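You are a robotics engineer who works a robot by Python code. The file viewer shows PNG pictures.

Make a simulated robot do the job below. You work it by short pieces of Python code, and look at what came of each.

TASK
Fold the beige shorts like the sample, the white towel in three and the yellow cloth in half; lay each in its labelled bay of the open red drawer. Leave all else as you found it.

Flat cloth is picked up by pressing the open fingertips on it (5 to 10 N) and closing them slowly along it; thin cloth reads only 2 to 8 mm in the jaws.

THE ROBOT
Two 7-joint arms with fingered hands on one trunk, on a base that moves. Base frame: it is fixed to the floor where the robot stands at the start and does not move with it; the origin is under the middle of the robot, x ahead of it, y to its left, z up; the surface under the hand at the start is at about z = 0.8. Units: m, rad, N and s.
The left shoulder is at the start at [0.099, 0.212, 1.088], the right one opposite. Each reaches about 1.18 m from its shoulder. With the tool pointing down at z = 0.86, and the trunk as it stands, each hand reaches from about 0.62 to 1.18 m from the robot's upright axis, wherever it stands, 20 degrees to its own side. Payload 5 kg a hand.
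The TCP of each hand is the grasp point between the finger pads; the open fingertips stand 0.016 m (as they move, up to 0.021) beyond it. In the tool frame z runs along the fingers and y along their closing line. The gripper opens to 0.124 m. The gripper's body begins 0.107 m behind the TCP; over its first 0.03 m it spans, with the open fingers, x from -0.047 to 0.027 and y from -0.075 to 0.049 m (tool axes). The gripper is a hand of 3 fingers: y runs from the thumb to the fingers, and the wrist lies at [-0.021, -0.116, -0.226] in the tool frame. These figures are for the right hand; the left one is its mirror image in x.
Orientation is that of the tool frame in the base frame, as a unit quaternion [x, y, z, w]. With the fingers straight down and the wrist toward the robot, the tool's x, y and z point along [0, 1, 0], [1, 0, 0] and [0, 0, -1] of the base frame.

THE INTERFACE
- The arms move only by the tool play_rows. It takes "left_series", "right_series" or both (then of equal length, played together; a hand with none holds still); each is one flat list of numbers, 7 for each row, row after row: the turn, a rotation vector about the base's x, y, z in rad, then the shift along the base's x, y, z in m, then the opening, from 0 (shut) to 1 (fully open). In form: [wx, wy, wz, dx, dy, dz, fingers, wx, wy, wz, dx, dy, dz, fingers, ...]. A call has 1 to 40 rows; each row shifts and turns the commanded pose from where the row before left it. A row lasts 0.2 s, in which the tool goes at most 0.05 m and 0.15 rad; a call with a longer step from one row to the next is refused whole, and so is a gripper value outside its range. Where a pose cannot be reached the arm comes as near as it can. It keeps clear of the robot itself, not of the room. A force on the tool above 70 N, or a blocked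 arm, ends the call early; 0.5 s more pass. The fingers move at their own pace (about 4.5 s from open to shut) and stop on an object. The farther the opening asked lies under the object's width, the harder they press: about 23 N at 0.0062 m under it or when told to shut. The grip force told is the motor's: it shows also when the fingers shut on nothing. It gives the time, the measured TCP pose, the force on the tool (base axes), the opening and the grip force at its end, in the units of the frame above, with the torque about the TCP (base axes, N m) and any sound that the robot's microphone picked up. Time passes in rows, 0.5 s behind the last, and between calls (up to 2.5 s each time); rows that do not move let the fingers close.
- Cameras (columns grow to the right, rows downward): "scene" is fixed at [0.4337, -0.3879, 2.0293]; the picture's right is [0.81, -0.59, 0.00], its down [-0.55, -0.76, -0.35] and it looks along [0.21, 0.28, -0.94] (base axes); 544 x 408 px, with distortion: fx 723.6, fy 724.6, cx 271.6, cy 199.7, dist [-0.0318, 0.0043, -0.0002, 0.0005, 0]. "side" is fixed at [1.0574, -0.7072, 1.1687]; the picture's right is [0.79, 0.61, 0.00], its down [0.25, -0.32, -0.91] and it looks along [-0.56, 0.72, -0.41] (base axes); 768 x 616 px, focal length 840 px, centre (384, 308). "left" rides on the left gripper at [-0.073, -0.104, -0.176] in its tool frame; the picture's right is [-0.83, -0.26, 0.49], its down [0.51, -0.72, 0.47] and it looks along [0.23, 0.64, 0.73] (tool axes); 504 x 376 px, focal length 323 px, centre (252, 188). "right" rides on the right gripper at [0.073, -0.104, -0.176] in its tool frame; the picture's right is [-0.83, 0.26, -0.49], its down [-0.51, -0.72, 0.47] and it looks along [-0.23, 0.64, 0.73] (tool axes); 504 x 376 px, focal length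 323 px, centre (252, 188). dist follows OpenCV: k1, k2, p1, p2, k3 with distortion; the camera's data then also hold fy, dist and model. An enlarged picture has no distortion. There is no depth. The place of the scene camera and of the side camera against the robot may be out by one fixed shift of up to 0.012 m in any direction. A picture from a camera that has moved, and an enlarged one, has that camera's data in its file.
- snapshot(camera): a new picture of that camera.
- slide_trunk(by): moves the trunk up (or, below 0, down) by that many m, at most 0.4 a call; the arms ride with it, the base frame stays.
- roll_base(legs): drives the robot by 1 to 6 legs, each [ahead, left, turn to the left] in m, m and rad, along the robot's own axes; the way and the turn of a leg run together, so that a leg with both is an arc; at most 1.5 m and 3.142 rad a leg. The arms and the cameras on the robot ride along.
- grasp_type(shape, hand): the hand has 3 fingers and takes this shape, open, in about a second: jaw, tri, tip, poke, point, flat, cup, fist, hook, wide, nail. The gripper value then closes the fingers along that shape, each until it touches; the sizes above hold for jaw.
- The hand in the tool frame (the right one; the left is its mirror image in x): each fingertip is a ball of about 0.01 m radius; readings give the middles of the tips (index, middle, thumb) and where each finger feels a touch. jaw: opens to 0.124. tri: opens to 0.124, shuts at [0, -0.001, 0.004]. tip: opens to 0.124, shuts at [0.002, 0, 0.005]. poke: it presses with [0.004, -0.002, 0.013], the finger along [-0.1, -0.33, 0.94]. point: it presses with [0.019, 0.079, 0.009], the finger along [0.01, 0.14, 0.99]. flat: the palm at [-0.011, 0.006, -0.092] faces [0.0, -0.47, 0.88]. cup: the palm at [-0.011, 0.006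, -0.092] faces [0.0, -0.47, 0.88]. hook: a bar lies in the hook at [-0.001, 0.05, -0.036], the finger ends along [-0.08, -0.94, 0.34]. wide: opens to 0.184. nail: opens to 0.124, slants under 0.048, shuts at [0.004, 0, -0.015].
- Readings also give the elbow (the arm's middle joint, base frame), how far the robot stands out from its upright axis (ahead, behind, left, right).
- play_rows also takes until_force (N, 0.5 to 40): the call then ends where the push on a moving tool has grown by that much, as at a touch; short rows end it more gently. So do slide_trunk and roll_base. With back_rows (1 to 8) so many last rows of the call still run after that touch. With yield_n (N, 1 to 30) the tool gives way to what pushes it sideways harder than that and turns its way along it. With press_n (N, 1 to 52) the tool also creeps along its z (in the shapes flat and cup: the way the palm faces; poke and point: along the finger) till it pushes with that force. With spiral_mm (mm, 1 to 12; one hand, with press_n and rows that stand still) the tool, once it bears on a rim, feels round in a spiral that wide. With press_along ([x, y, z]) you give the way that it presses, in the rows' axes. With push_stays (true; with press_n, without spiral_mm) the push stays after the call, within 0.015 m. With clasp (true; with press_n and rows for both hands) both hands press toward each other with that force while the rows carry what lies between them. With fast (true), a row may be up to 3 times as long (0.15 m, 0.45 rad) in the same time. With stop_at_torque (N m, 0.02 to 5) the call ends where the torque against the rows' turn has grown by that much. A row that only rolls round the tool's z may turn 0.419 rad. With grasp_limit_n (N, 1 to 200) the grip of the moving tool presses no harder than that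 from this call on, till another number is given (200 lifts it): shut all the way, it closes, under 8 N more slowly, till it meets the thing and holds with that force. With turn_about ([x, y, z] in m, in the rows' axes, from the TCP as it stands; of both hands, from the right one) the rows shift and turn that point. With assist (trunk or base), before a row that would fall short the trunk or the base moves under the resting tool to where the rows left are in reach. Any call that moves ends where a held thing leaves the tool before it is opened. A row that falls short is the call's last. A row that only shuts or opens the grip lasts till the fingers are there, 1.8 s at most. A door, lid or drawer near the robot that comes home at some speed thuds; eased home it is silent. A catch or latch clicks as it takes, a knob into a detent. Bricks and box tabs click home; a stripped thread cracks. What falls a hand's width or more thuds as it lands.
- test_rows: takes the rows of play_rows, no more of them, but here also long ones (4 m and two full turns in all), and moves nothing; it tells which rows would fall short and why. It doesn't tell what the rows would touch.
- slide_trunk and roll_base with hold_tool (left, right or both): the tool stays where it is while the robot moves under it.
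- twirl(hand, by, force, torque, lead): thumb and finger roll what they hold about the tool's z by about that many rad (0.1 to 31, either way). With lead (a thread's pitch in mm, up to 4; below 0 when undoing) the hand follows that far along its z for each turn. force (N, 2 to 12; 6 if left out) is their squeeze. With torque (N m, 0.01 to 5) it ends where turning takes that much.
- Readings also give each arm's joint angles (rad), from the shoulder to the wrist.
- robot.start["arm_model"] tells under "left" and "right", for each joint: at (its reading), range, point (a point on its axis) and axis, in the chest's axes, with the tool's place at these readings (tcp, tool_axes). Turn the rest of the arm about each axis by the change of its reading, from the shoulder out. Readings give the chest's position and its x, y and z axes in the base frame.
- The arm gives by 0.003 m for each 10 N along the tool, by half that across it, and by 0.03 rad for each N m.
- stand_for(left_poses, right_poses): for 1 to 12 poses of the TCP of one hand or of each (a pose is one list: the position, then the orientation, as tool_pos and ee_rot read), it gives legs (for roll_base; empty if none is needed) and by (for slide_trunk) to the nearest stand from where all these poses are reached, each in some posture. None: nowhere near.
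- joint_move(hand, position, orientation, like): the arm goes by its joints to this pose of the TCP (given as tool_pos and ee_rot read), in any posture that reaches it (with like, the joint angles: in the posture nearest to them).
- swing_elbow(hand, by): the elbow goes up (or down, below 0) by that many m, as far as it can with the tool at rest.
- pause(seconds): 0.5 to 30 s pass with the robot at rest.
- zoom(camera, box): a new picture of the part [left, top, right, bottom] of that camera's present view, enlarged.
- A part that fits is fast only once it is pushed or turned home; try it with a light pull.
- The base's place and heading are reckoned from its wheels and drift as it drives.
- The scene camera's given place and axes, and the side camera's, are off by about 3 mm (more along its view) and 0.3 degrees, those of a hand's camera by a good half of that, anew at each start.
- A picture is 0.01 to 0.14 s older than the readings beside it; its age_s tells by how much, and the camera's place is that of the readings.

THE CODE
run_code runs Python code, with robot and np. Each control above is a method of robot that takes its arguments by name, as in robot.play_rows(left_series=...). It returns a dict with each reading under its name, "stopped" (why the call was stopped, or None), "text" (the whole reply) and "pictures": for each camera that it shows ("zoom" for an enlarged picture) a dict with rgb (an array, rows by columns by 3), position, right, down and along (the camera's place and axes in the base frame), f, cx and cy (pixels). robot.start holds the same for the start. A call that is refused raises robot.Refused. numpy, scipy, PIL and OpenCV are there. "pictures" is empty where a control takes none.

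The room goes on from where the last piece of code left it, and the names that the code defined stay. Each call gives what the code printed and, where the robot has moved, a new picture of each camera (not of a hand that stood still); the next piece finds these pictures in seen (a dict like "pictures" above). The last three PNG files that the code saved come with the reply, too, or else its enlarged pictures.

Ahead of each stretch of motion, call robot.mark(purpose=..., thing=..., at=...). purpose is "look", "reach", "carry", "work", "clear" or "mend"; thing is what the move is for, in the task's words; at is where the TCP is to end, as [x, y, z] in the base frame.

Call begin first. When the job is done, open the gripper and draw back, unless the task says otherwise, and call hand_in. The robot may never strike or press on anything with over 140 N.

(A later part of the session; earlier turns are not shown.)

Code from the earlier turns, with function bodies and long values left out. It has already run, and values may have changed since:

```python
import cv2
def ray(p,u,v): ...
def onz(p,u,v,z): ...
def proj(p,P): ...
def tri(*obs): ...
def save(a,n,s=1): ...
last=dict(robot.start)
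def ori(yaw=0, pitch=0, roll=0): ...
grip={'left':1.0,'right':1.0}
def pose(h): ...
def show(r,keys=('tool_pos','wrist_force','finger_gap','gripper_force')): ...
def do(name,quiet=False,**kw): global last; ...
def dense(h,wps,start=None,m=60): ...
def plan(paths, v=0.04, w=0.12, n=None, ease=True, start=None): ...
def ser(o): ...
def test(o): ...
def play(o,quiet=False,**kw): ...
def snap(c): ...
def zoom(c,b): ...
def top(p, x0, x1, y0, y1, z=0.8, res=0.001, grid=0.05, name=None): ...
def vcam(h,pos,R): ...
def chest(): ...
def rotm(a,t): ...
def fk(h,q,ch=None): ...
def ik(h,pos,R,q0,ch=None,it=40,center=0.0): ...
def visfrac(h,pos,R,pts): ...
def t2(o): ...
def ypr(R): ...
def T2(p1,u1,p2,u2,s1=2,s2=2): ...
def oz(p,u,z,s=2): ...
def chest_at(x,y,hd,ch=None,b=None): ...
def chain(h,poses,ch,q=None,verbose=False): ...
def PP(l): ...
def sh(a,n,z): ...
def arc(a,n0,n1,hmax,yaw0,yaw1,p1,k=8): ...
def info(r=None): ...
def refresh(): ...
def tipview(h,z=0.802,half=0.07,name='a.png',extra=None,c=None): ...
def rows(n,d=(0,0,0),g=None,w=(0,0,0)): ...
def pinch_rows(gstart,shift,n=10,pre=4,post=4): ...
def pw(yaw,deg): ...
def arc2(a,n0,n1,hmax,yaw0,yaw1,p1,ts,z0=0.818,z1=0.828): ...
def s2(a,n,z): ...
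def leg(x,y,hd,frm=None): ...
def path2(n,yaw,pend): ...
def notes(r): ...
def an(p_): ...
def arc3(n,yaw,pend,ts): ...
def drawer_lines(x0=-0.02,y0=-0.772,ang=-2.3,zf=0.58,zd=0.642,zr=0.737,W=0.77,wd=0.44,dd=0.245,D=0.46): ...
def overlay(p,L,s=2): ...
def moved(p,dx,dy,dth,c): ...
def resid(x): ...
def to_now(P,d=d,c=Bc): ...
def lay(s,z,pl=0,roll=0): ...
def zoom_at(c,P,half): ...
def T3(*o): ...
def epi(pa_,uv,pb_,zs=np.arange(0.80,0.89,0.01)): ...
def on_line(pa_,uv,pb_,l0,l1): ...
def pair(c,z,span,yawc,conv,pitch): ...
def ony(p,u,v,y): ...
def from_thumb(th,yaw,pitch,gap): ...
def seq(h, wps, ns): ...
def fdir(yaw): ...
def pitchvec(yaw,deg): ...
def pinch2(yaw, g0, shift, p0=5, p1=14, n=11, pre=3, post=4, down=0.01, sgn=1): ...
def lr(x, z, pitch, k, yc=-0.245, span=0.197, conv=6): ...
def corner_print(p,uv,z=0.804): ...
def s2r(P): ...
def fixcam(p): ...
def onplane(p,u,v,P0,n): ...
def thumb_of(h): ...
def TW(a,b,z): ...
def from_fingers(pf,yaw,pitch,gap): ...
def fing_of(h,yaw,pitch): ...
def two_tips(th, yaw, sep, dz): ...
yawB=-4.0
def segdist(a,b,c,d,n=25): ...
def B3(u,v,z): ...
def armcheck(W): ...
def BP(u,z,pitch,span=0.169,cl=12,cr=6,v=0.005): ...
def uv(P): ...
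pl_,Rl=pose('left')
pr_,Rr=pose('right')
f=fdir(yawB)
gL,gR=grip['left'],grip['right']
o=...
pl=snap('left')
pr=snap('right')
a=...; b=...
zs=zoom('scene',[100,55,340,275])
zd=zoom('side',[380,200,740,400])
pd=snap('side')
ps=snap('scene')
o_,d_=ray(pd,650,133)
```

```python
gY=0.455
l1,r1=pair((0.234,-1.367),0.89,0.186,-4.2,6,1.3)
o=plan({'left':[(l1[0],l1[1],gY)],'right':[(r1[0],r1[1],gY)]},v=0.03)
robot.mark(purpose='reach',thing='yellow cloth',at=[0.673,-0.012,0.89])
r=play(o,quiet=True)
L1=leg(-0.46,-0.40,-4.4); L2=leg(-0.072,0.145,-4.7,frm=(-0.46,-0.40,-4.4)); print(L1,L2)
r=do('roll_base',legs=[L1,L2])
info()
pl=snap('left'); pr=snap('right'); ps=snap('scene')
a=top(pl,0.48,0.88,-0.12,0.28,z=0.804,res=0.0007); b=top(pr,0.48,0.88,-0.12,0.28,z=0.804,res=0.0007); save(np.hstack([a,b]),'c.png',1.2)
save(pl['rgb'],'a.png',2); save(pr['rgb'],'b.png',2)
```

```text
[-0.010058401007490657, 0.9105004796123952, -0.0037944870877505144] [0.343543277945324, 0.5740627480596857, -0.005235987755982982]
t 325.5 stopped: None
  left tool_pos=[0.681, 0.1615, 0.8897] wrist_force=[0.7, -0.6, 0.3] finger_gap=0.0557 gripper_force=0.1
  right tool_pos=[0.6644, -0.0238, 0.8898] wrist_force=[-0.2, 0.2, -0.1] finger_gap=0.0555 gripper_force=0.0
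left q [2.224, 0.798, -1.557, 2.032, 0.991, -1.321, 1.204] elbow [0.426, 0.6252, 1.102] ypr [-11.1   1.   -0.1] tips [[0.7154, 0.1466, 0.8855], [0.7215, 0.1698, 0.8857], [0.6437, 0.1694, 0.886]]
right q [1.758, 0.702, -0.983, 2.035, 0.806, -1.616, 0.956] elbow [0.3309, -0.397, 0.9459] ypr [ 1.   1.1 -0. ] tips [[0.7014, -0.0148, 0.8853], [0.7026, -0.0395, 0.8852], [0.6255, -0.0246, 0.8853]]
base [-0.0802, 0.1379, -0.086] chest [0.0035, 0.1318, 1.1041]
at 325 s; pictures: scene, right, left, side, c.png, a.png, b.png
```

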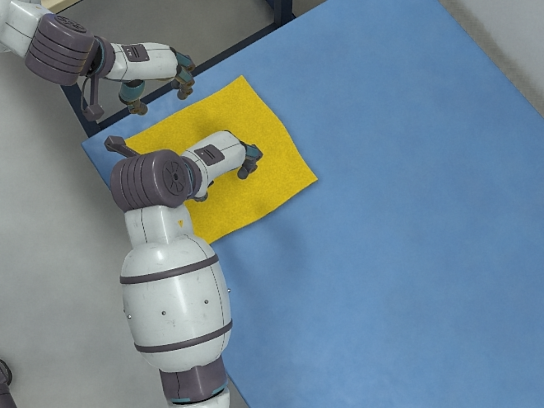

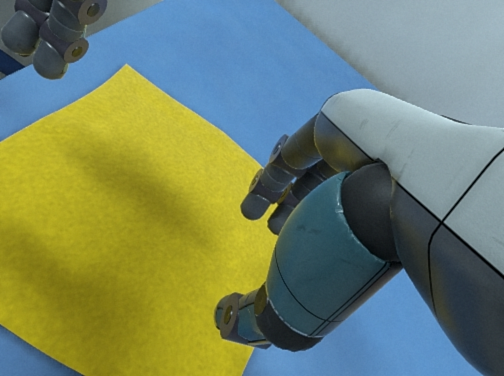

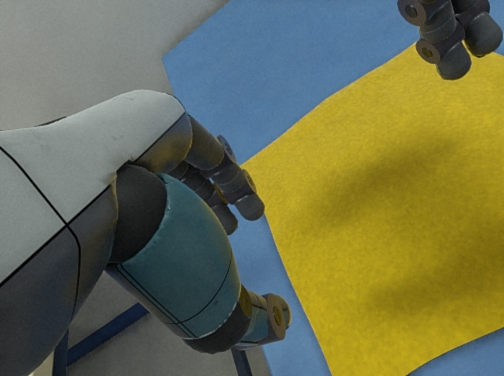

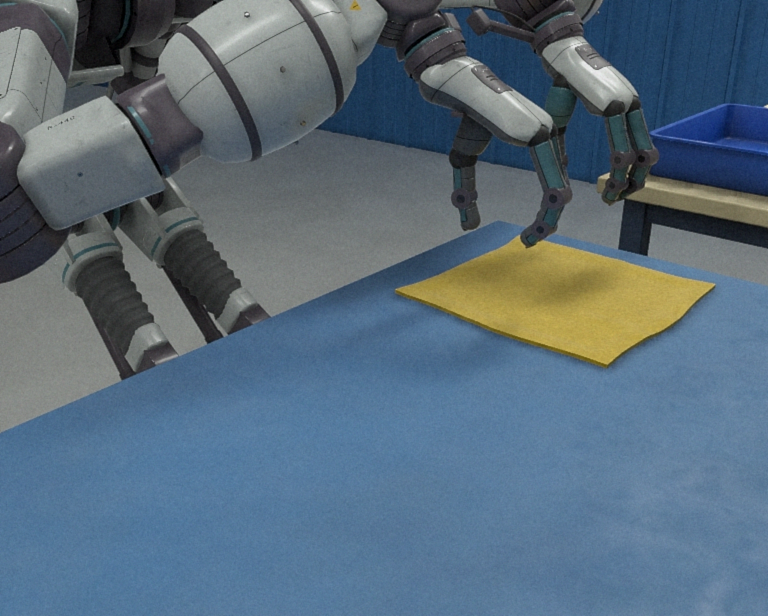

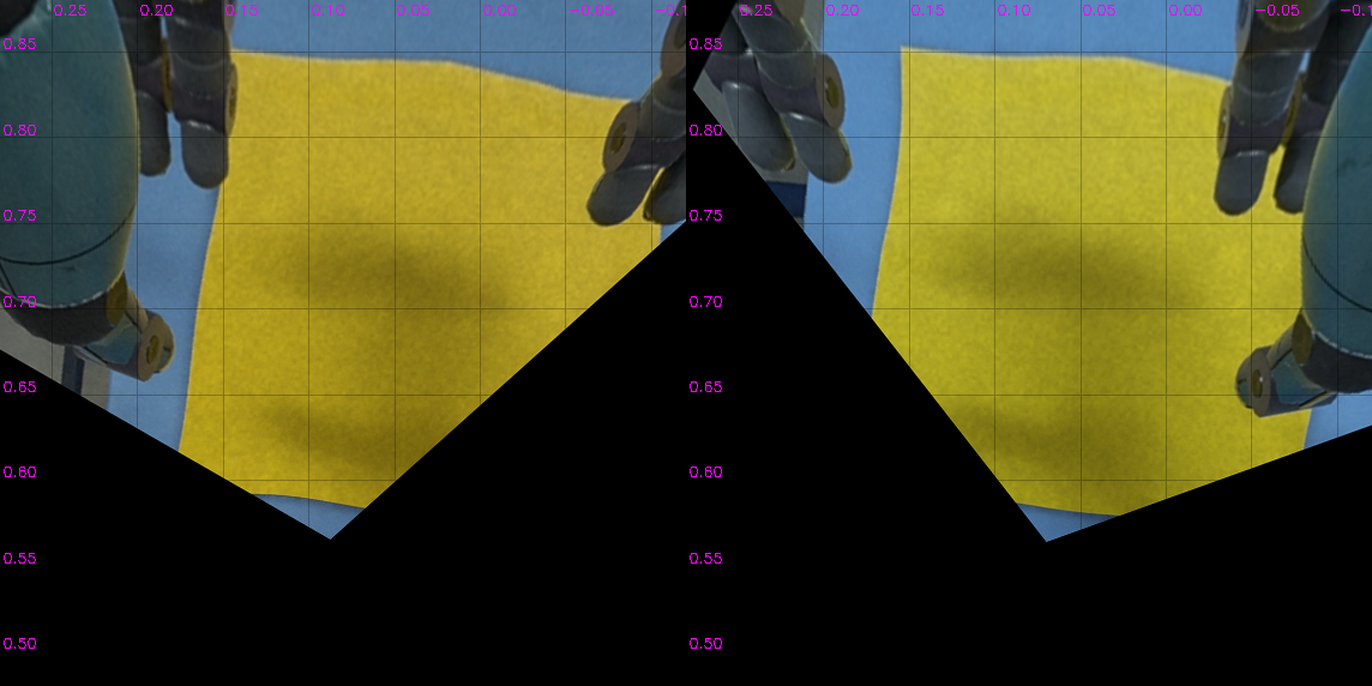

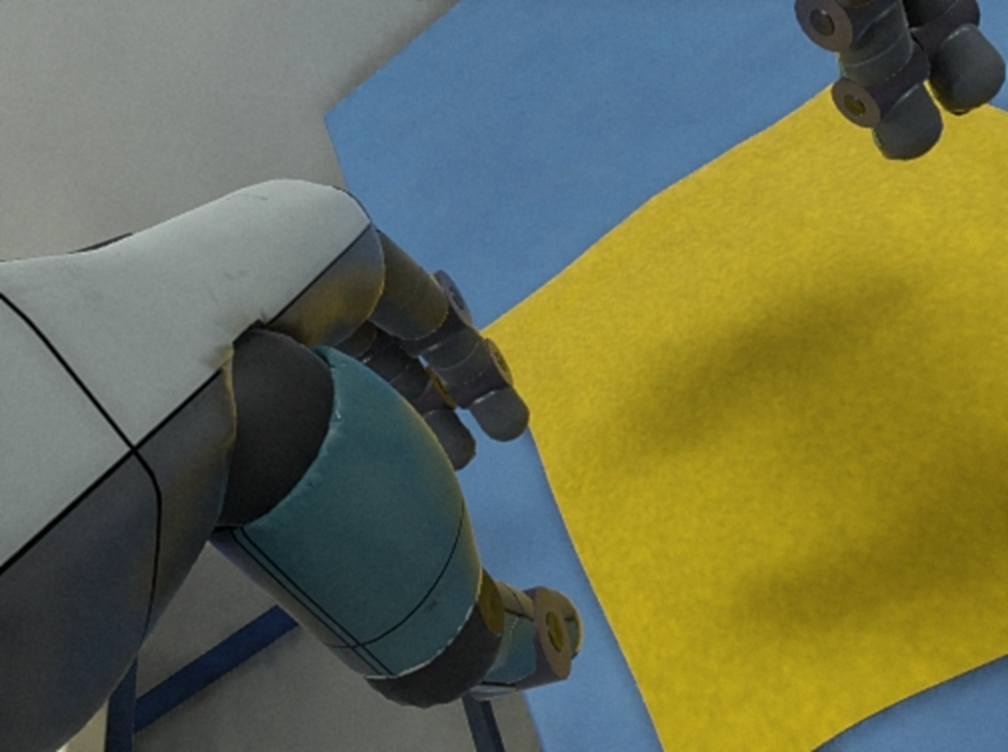

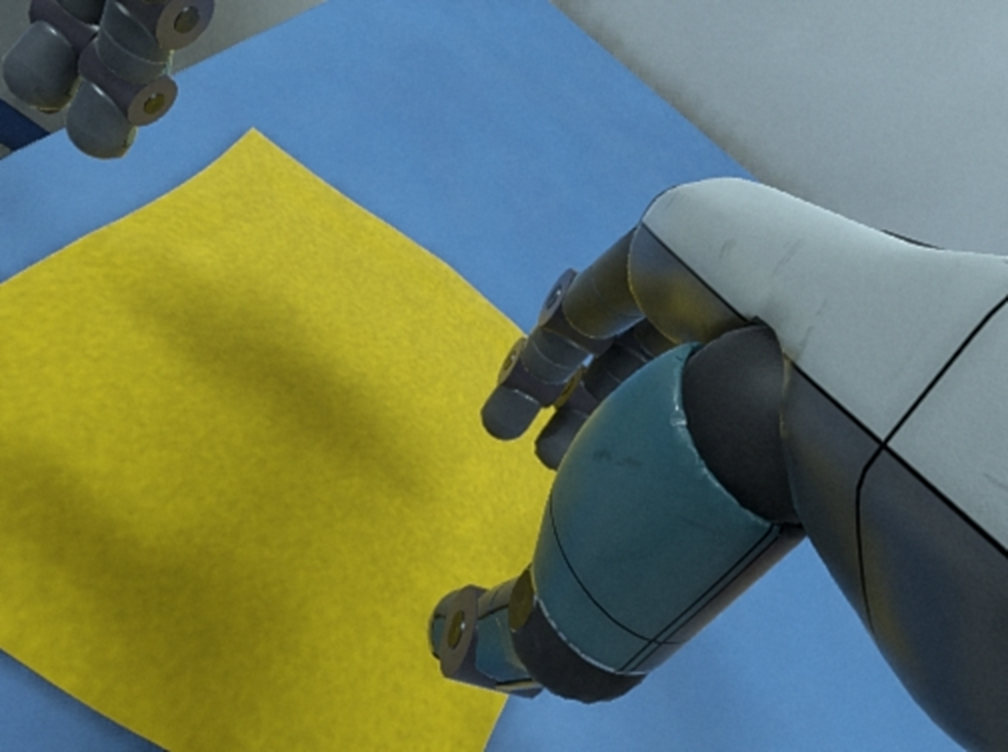

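```python
from scipy.optimize import least_squares
from scipy.spatial import cKDTree
def ymask(p):
    a=p['rgb'].astype(float); return cv2.GaussianBlur(((a[...,0]+a[...,1])/2-a[...,2]).astype(np.float32),(0,0),0.8)
def edge_pts(p,z,need_blue=True,thr=35):
    m=ymask(p); cs,_=cv2.findContours((m>thr).astype(np.uint8),cv2.RETR_LIST,cv2.CHAIN_APPROX_NONE); c=max(cs,key=len)[:,0]
    H,W=m.shape; out=[]
    for u,v in c:
        if u<4 or v<4 or u>W-5 or v>H-5: continue
        w=m[v-3:v+4,u-3:u+4]
        if w.min()>-35 or w.max()<70: continue
        gy,gx=(w[4,3]-w[2,3])/2,(w[3,4]-w[3,2])/2; g2=gx*gx+gy*gy
        t=((w.max()+w.min())/2-w[3,3])/g2
        out.append(onz(p,u+0.5+gx*t,v+0.5+gy*t,z)[:2])
    return np.array(out)
ES=edge_pts(zs,0.804); EL=edge_pts(pl,0.804); ER=edge_pts(pr,0.804); print(len(ES),len(EL),len(ER))
cS=np.array([0.671,0.10]); tree=cKDTree(ES)
def R2(a): return np.array([[np.cos(a),-np.sin(a)],[np.sin(a),np.cos(a)]])
def fit(E):
    f=lambda x: tree.query((E-cS-x[:2])@R2(x[2])+cS)[0]
    s=least_squares(f,[0.036,-0.06,np.radians(-3)],loss='soft_l1',f_scale=0.002,diff_step=1e-2); return s.x,np.sqrt(np.mean(f(s.x)**2))
for nm,E in (('left',EL),('right',ER),('both',np.vstack([EL,ER]))):
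    x,e=fit(E); print(nm,x[:2].round(4),np.degrees(x[2]).round(2),e)
S2R=dict(c=cS,t=x[:2],a=x[2])
EW=np.array([s2r(np.r_[e,0])[:2] for e in ES]); cY=cS+x[:2]; yawY=-3.4+np.degrees(x[2])
A=(EW-cY)@fdir(yawY)[:2]; Bq=(EW-cY)@fdir(yawY+90)[:2]
for b0 in (-0.12,-0.093,-0.05,0,0.05,0.093,0.12):
    s=np.abs(Bq-b0)<0.005; fa,ne=A[s&(A>0.1)].mean(),A[s&(A<-0.1)].mean(); print(b0,'far',fa.round(4),'near',ne.round(4),'mid',((fa+ne)/2).round(4))
s=np.abs(A)<0.02; print('sides',Bq[s&(Bq>0)].mean(),Bq[s&(Bq<0)].mean(),'centre',cY,'yaw',yawY)
pd=fixcam(zoom('side',[400,150,700,390])); im=pd['rgb'].copy()
for h in ('left','right'):
    p_,R=pose(h)
    for t in p_+R.apply(last[h+'_fingertips']):
        u,v=proj(pd,t)[0]; cv2.circle(im,(int(u),int(v)),4,(255,0,0),1)
save(im,'a.png',1.3)
```

```text
854 417 359
left [ 0.0336 -0.0654] -3.94 0.0004901017600756567
right [ 0.0358 -0.0594] -3.18 0.000864277051077618
both [ 0.0349 -0.0624] -2.93 0.0020328898605953064
-0.12 far 0.132 near -0.1293 mid 0.0014
-0.093 far 0.1311 near -0.126 mid 0.0025
-0.05 far 0.1344 near -0.1231 mid 0.0057
0 far 0.1393 near -0.1244 mid 0.0075
0.05 far 0.1349 near -0.1226 mid 0.0062
0.093 far 0.1317 near -0.1253 mid 0.0032
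0.12 far 0.1311 near -0.13 mid 0.0005
sides 0.12809735446459106 -0.13571451186105746 centre [0.7059 0.0376] yaw -6.330098342722308
at 325 s; pictures: a.png
```

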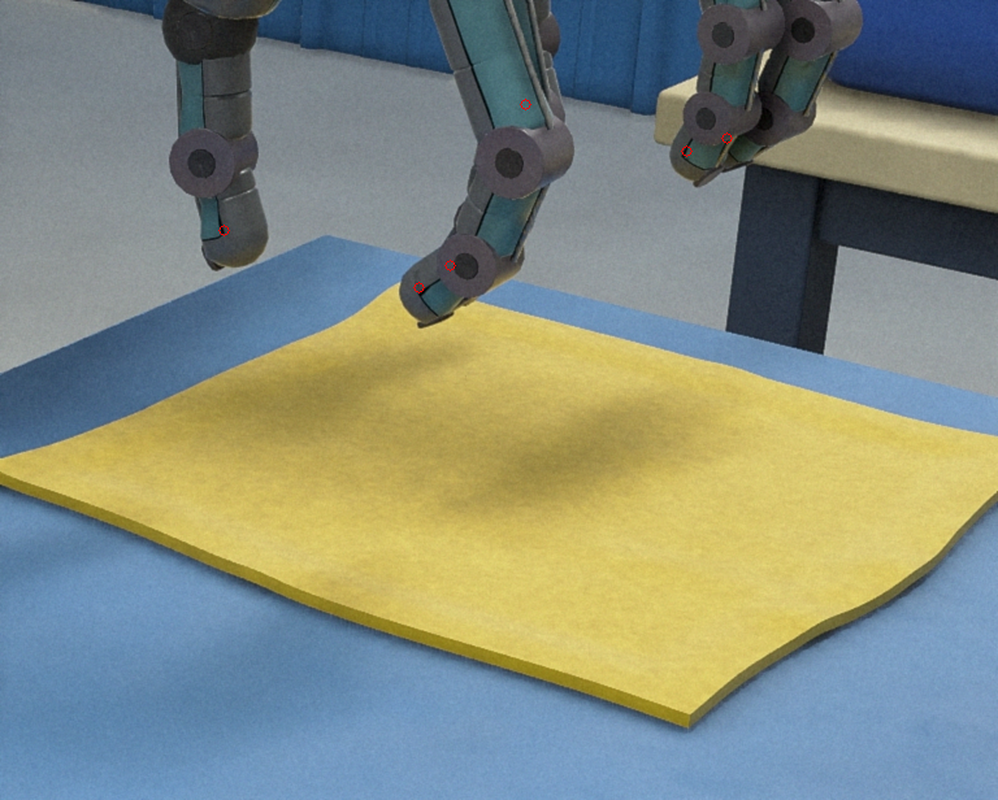

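```python
yawY=-6.9
cL=np.array([0.7046,0.0346,0.833])+0.003*fdir(-7.3)+0.089*fdir(90-7.3); cR=np.array([0.7068,0.0406,0.833])+0.003*fdir(-6.6)-0.096*fdir(90-6.6)
print(cL,cR,np.linalg.norm(cL-cR))
o=plan({'left':[(cL+[0,0,0.012],ori(yawY-6,1.3),gY),(cL,ori(yawY-6,1.3),gY)],'right':[(cR+[0,0,0.012],ori(yawY+6,1.3),gY),(cR,ori(yawY+6,1.3),gY)]},v=0.022)
print(t2(o))
robot.mark(purpose='reach',thing='yellow cloth',at=list(cR))
r=play(o)
info()
pl=snap('left'); pr=snap('right')
EL=edge_pts(pl,0.804); ER=edge_pts(pr,0.804); print(len(EL),len(ER))
for h,E in (('left',EL),('right',ER)):
    x,e=fit(E); p_,R=pose(h); T=p_+R.apply(last[h+'_fingertips']); yw=-3.4+np.degrees(x[2])
    print(h,x[:2].round(4),np.degrees(x[2]).round(2),round(e,4),'tips along',((T[:,:2]-cS-x[:2])@fdir(yw)[:2]).round(4),'across',((T[:,:2]-cS-x[:2])@fdir(yw+90)[:2]).round(4))
a=top(pl,0.52,0.88,-0.14,0.22,z=0.804,res=0.0006); b=top(pr,0.52,0.88,-0.14,0.22,z=0.804,res=0.0006); save(np.hstack([a,b]),'c.png',1.2)
```

```text
[0.7189 0.1225 0.833 ] [ 0.6987 -0.0551  0.833 ] 0.17874407583967125
every row is in reach
t 327.1 stopped: None
  left tool_pos=[0.7197, 0.1227, 0.8327] wrist_force=[1.0, -0.2, 0.5] finger_gap=0.0557 gripper_force=0.0
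  right tool_pos=[0.6988, -0.0542, 0.8325] wrist_force=[0.4, 0.0, 0.2] finger_gap=0.0555 gripper_force=0.1
left q [2.149, 0.696, -1.592, 1.902, 0.902, -1.239, 1.189] elbow [0.452, 0.585, 1.073] ypr [-12.9   1.5   0.1] tips [[0.7537, 0.1067, 0.8289], [0.7605, 0.1298, 0.8292], [0.6827, 0.1318, 0.8287]]
right q [1.682, 0.723, -0.998, 1.946, 0.735, -1.503, 0.913] elbow [0.3129, -0.4031, 0.9238] ypr [-0.6  1.3 -0.3] tips [[0.7361, -0.0462, 0.8281], [0.7365, -0.071, 0.828], [0.6599, -0.0539, 0.8279]]
base [-0.0801, 0.1381, -0.086] chest [0.0038, 0.1321, 1.1046]
193 203
left [ 0.0337 -0.0653] -3.72 0.0007 tips along [ 0.0397  0.0436 -0.0339] across [0.0775 0.1012 0.0936]
right [ 0.0374 -0.0607] -3.07 0.0009 tips along [ 0.0372  0.0404 -0.0377] across [-0.0819 -0.1064 -0.0981]
at 327 s; pictures: scene, right, left, side, c.png
```

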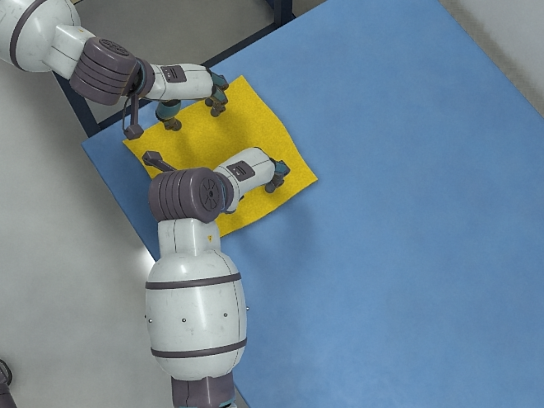

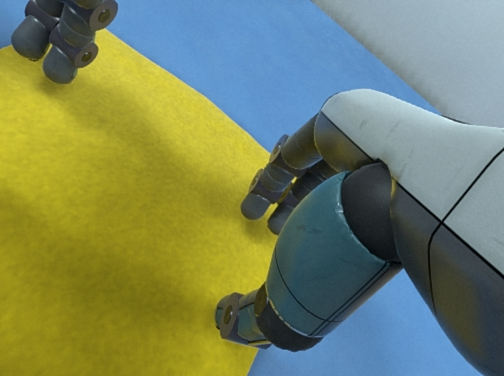

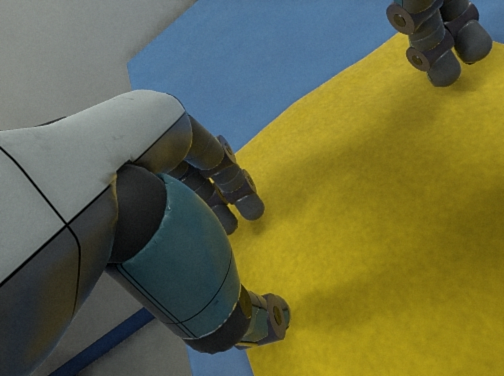

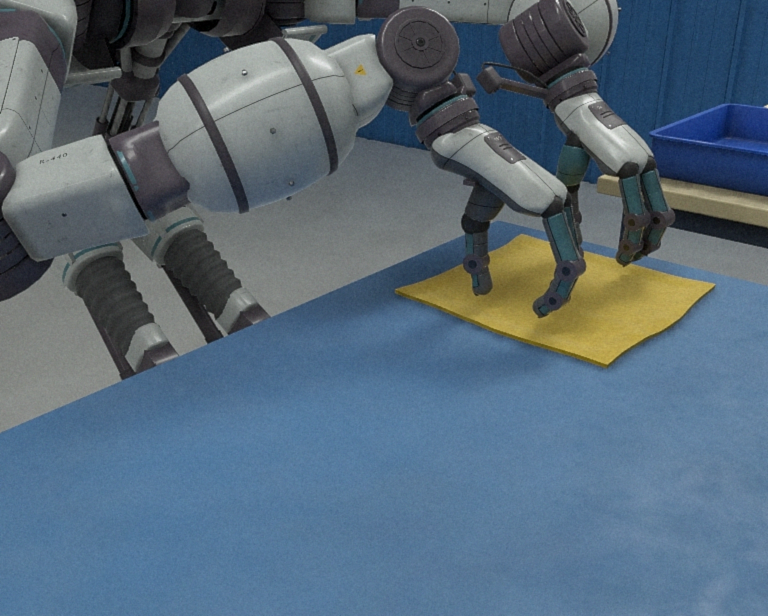

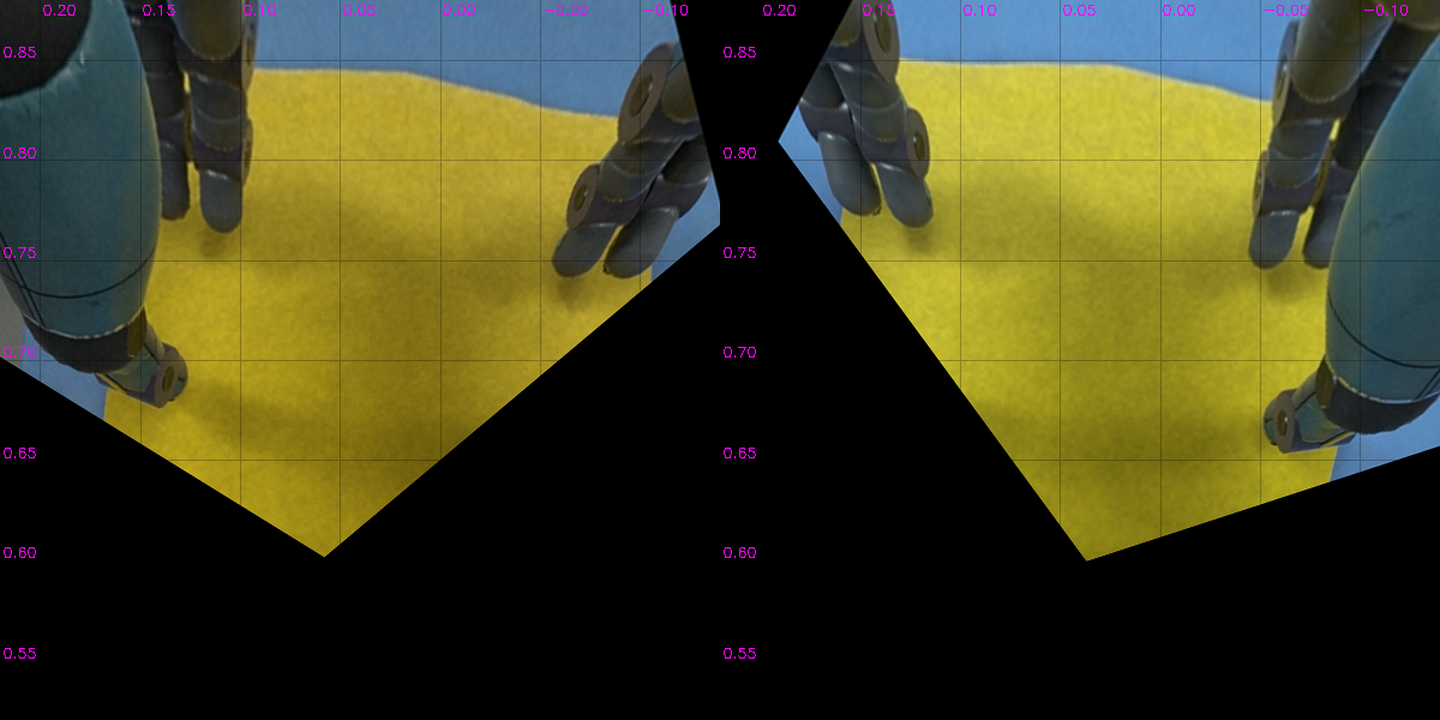

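```python
aL=pinch2(yawY-6,gY,(0,0,0),p0=1.3,p1=4,n=12,pre=4,post=4); aR=pinch2(yawY+6,gY,(0,0,0),p0=1.3,p1=4,n=12,pre=4,post=4)
aL[0,3:6]+=fdir(yawY)*0.0005; aR[0,3:6]+=fdir(yawY)*0.003
print(t2({'right':aR,'left':aL}))
robot.mark(purpose='work',thing='yellow cloth',at=[0.702,-0.055,0.816])
r=play({'right':aR,'left':aL},press_n=9)
info()
ps=fixcam(snap('scene')); pl=snap('left'); pr=snap('right')
top(ps,0.52,0.90,-0.16,0.24,z=0.804,res=0.0006,name='a.png')
zd=zoom('side',[390,200,730,400]); save(zd['rgb'],'b.png',1.3)
save(np.hstack([pl['rgb'],pr['rgb']]),'c.png',1.5)
```

```text
every row is in reach
t 331.6 stopped: None
  left tool_pos=[0.7199, 0.1217, 0.8147] wrist_force=[0.9, -1.5, 9.6] finger_gap=0.0087 gripper_force=22.7
  right tool_pos=[0.7019, -0.0539, 0.815] wrist_force=[0.4, 1.6, 9.6] finger_gap=0.0089 gripper_force=22.7
left q [2.105, 0.703, -1.593, 1.92, 0.808, -1.22, 1.23] elbow [0.449, 0.5882, 1.0568] ypr [-12.6   4.2   0.1] tips [[0.7302, 0.1093, 0.8108], [0.735, 0.1342, 0.8112], [0.7128, 0.1213, 0.8128]]
right q [1.639, 0.731, -1.002, 1.958, 0.663, -1.445, 0.929] elbow [0.303, -0.4051, 0.91] ypr [-0.7  4.2  0. ] tips [[0.7147, -0.0455, 0.8118], [0.7128, -0.0704, 0.8131], [0.6936, -0.0527, 0.8136]]
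base [-0.0801, 0.1381, -0.086] chest [0.0018, 0.1323, 1.1048]
at 332 s; pictures: scene, right, left, side, a.png, b.png, c.png
```

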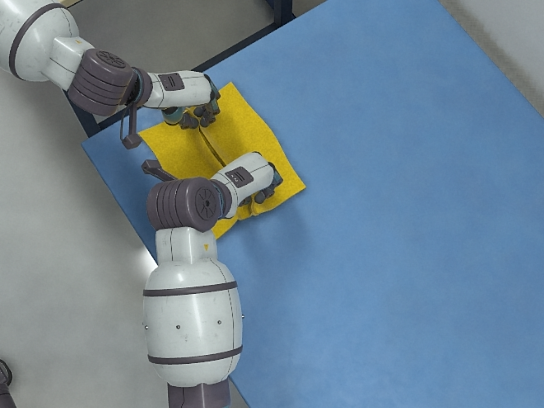

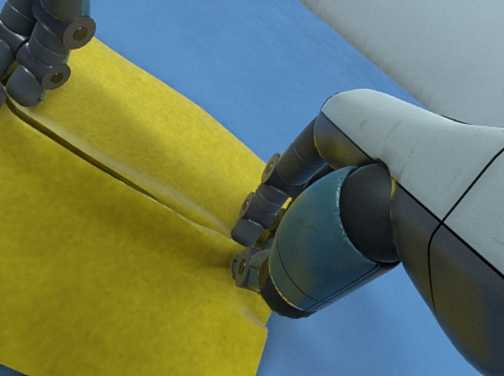

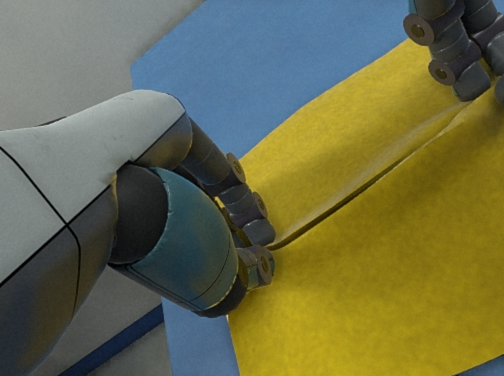

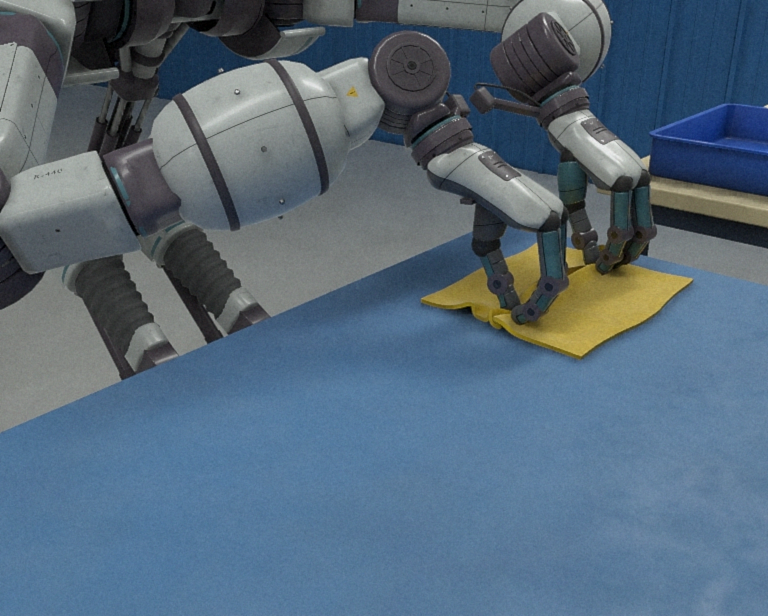

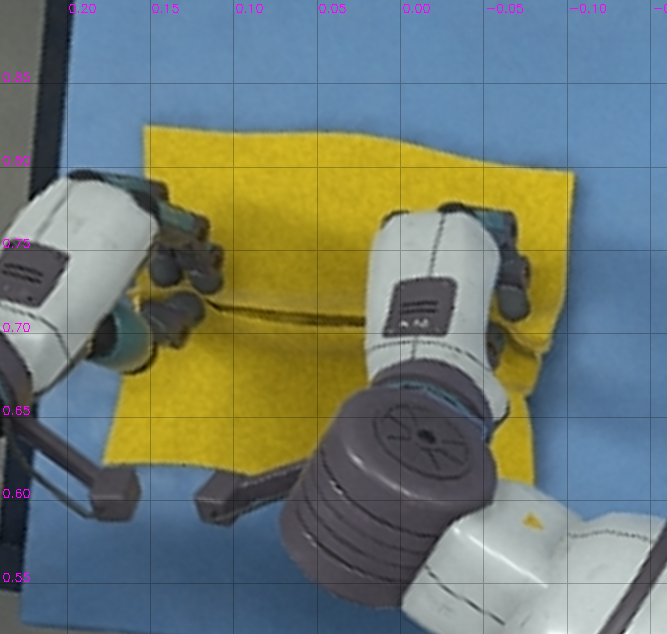

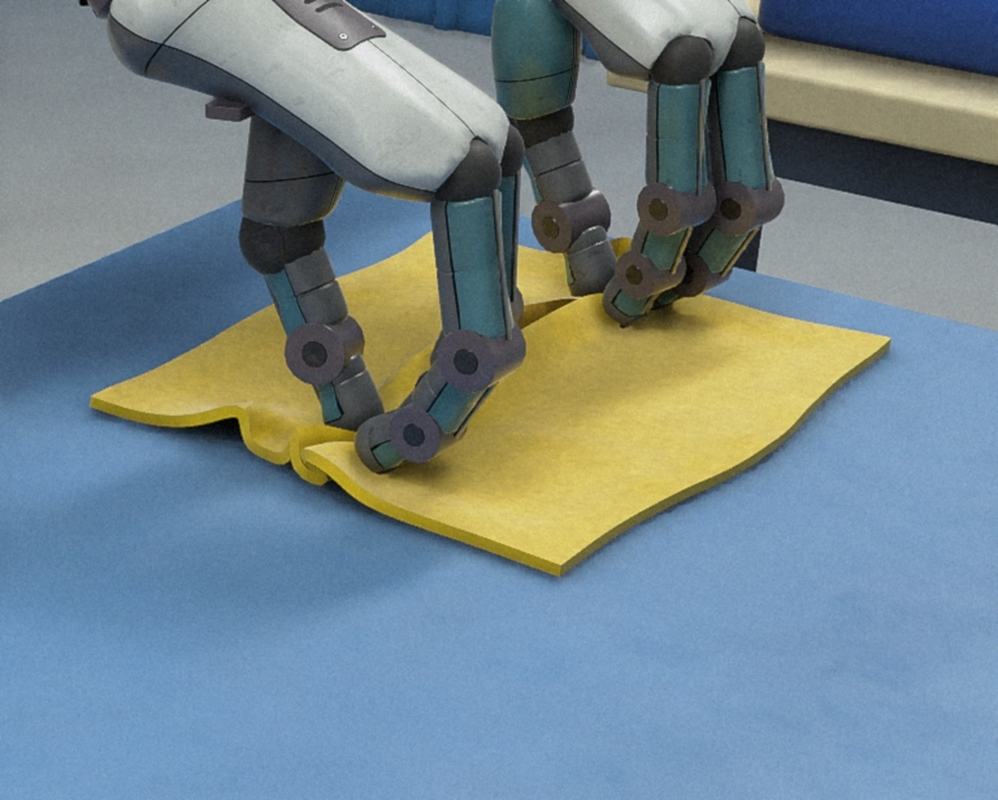

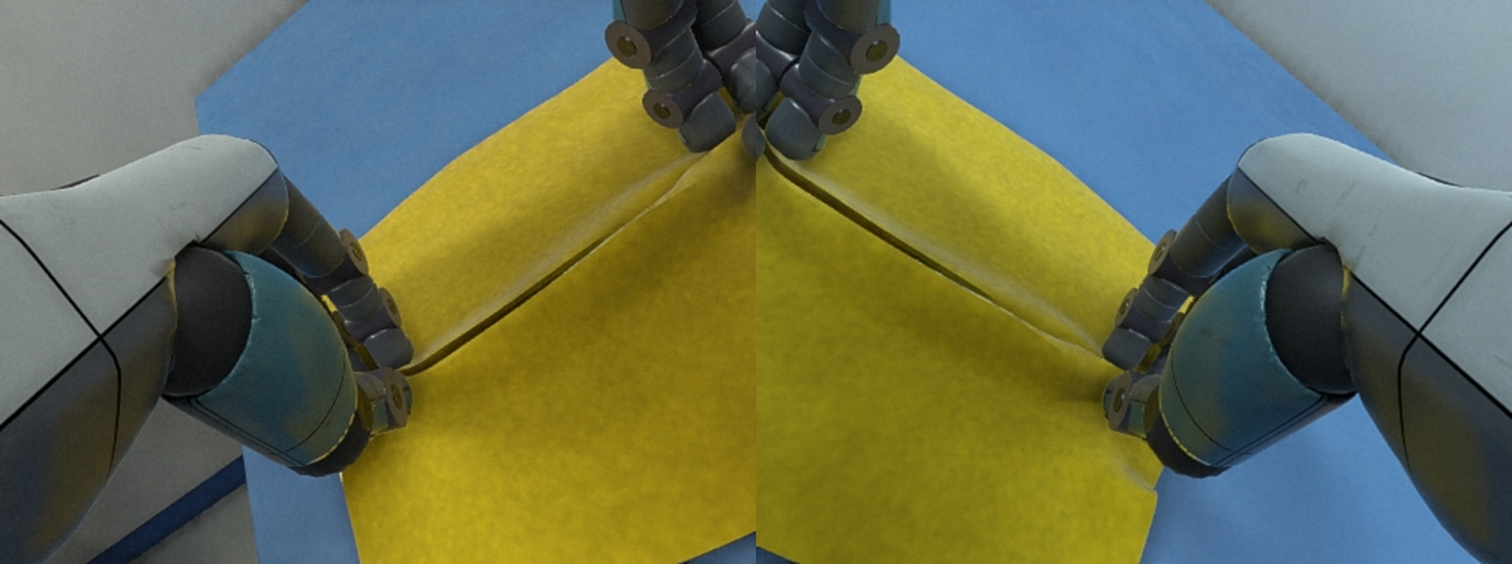

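```python
pl_,Rl=pose('left'); pr_,Rr=pose('right')
l=fdir(yawY+90)*0.001
o=plan({'left':[(pl_+[0,0,0.145]-l,Rl,0)],'right':[(pr_+[0,0,0.145]+l,Rr,0)]},v=0.018)
robot.mark(purpose='work',thing='yellow cloth',at=list(pr_+[0,0,0.145]))
r=play(o)
info()
pl=snap('left'); pr=snap('right')
zd=zoom_at('side',[0.665,0.05,0.90],0.10); save(zd['rgb'],'b.png',1.3)
save(np.hstack([pl['rgb'],pr['rgb']]),'c.png',1.5)
```

```text
t 334.1 stopped: None
  left tool_pos=[0.7201, 0.1211, 0.954] wrist_force=[0.3, -2.2, 0.0] finger_gap=0.0032 gripper_force=23.1
  right tool_pos=[0.7023, -0.0542, 0.9539] wrist_force=[0.4, 1.7, -0.4] finger_gap=0.0042 gripper_force=23.2
left q [2.272, 0.698, -1.496, 1.915, 1.028, -1.344, 1.134] elbow [0.45, 0.5861, 1.1249] ypr [-12.8   3.8   0.2] tips [[0.7293, 0.1108, 0.95], [0.7327, 0.1327, 0.9511], [0.7128, 0.1213, 0.9511]]
right q [1.817, 0.691, -0.909, 1.953, 0.826, -1.635, 0.883] elbow [0.3419, -0.3952, 0.9707] ypr [-0.9  3.9 -0.1] tips [[0.7142, -0.045, 0.9491], [0.7115, -0.0695, 0.9507], [0.6943, -0.0533, 0.9517]]
base [-0.0801, 0.138, -0.086] chest [0.0038, 0.1321, 1.105]
at 336 s; pictures: scene, right, left, side, b.png, c.png
```

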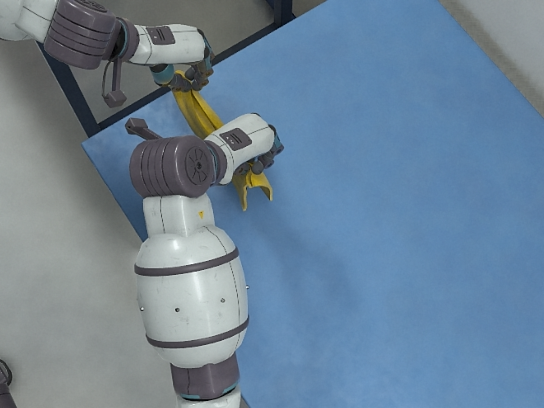

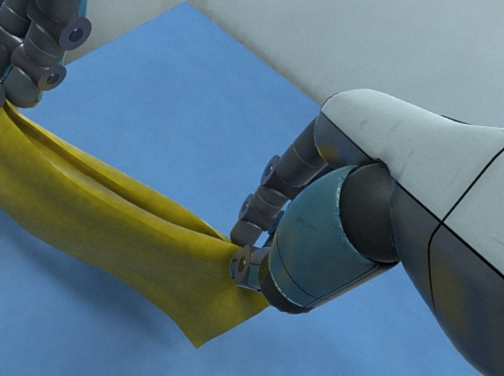

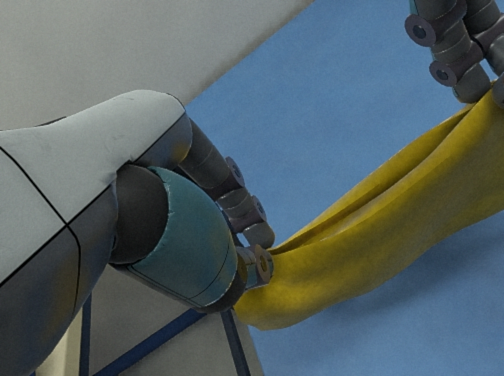

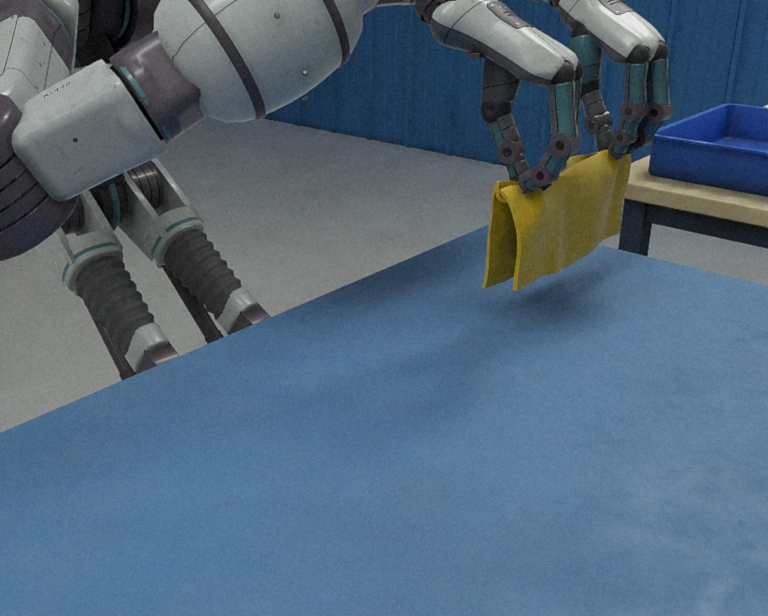

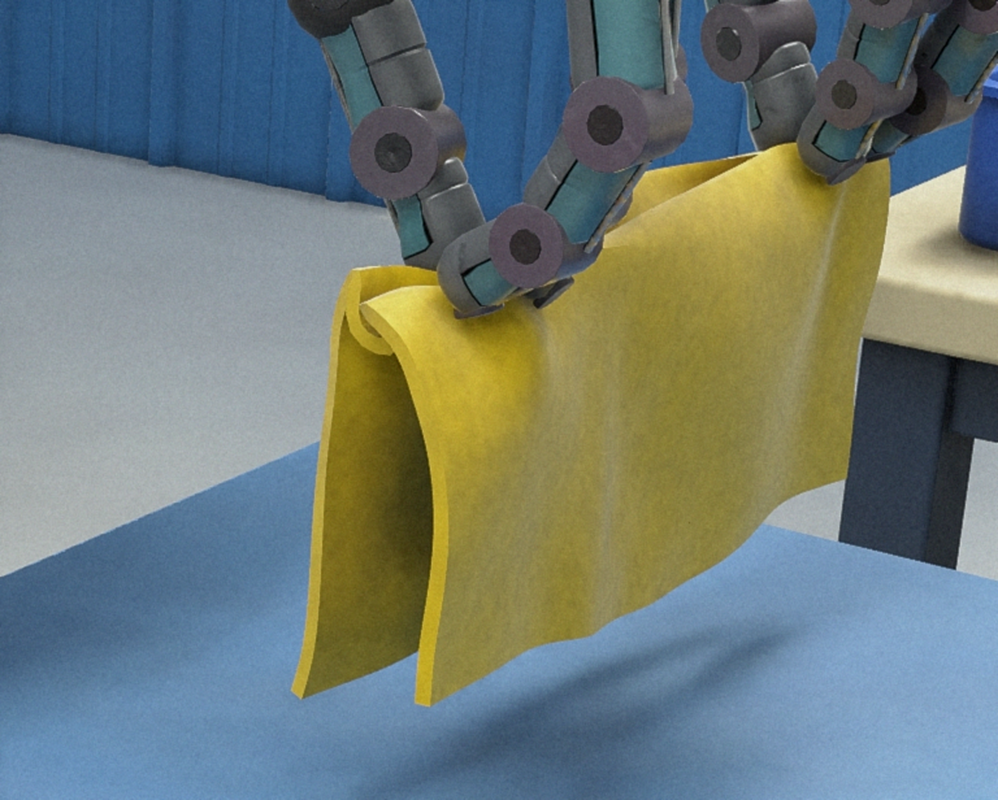

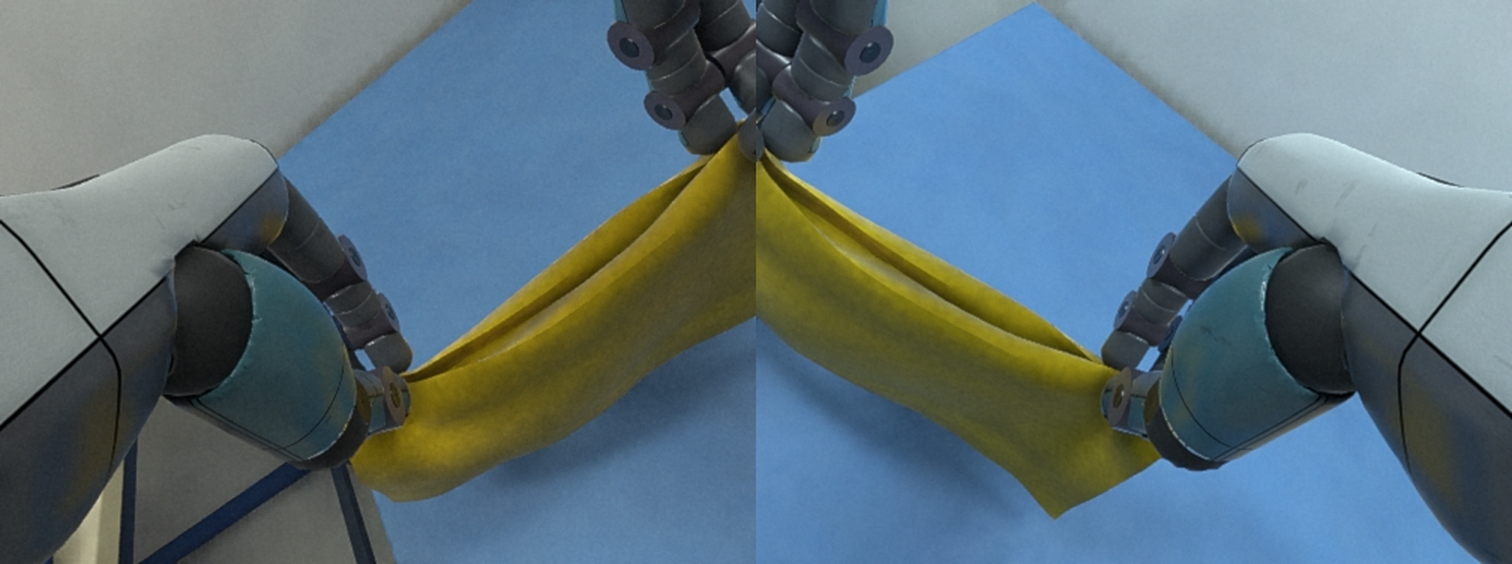

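```python
pl_,Rl=pose('left'); pr_,Rr=pose('right'); f=fdir(yawY); l=fdir(yawY+90)*0.0012
Wy=[(-0.008,0.91,5),(-0.05,0.86,8),(-0.092,0.828,10)]
def at(p,d,z): q=p+f*d; q[2]=z; return q
o=plan({'left':[(at(pl_-l,d,z),ori(yawY-6,pt),0) for d,z,pt in Wy],'right':[(at(pr_+l,d,z),ori(yawY+6,pt),0) for d,z,pt in Wy]},v=0.018)
print(len(o['left']),t2(o))
robot.mark(purpose='work',thing='yellow cloth',at=list(at(pr_,-0.092,0.828)))
r=play(o)
zd=zoom_at('side',[0.62,0.07,0.83],0.09); save(zd['rgb'],'a.png',1.3)
ps=fixcam(snap('scene')); top(ps,0.5,0.85,-0.16,0.24,z=0.806,res=0.0006,name='b.png')
pl=snap('left'); pr=snap('right'); save(np.hstack([pl['rgb'],pr['rgb']]),'c.png',1.5)
info()
```

```text
11 every row is in reach
t 339.5 stopped: None
  left tool_pos=[0.6286, 0.131, 0.8289] wrist_force=[0.5, -1.0, 0.2] finger_gap=0.0032 gripper_force=22.5
  right tool_pos=[0.611, -0.0422, 0.8285] wrist_force=[0.2, 0.5, 0.1] finger_gap=0.0042 gripper_force=23.1
left q [2.093, 0.796, -1.606, 2.217, 0.641, -1.33, 1.41] elbow [0.4241, 0.6249, 1.054] ypr [-12.8  10.   -0.3] tips [[0.6392, 0.1204, 0.827], [0.6415, 0.1425, 0.8269], [0.6217, 0.1311, 0.8253]]
right q [1.567, 0.831, -1.002, 2.253, 0.545, -1.518, 1.082] elbow [0.261, -0.437, 0.906] ypr [-0.9  9.9 -0.1] tips [[0.6233, -0.033, 0.8249], [0.6205, -0.0575, 0.8263], [0.6033, -0.0413, 0.8254]]
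base [-0.0801, 0.1381, -0.086] chest [0.0036, 0.1321, 1.1048]
at 339 s; pictures: scene, right, left, side, a.png, b.png, c.png
```

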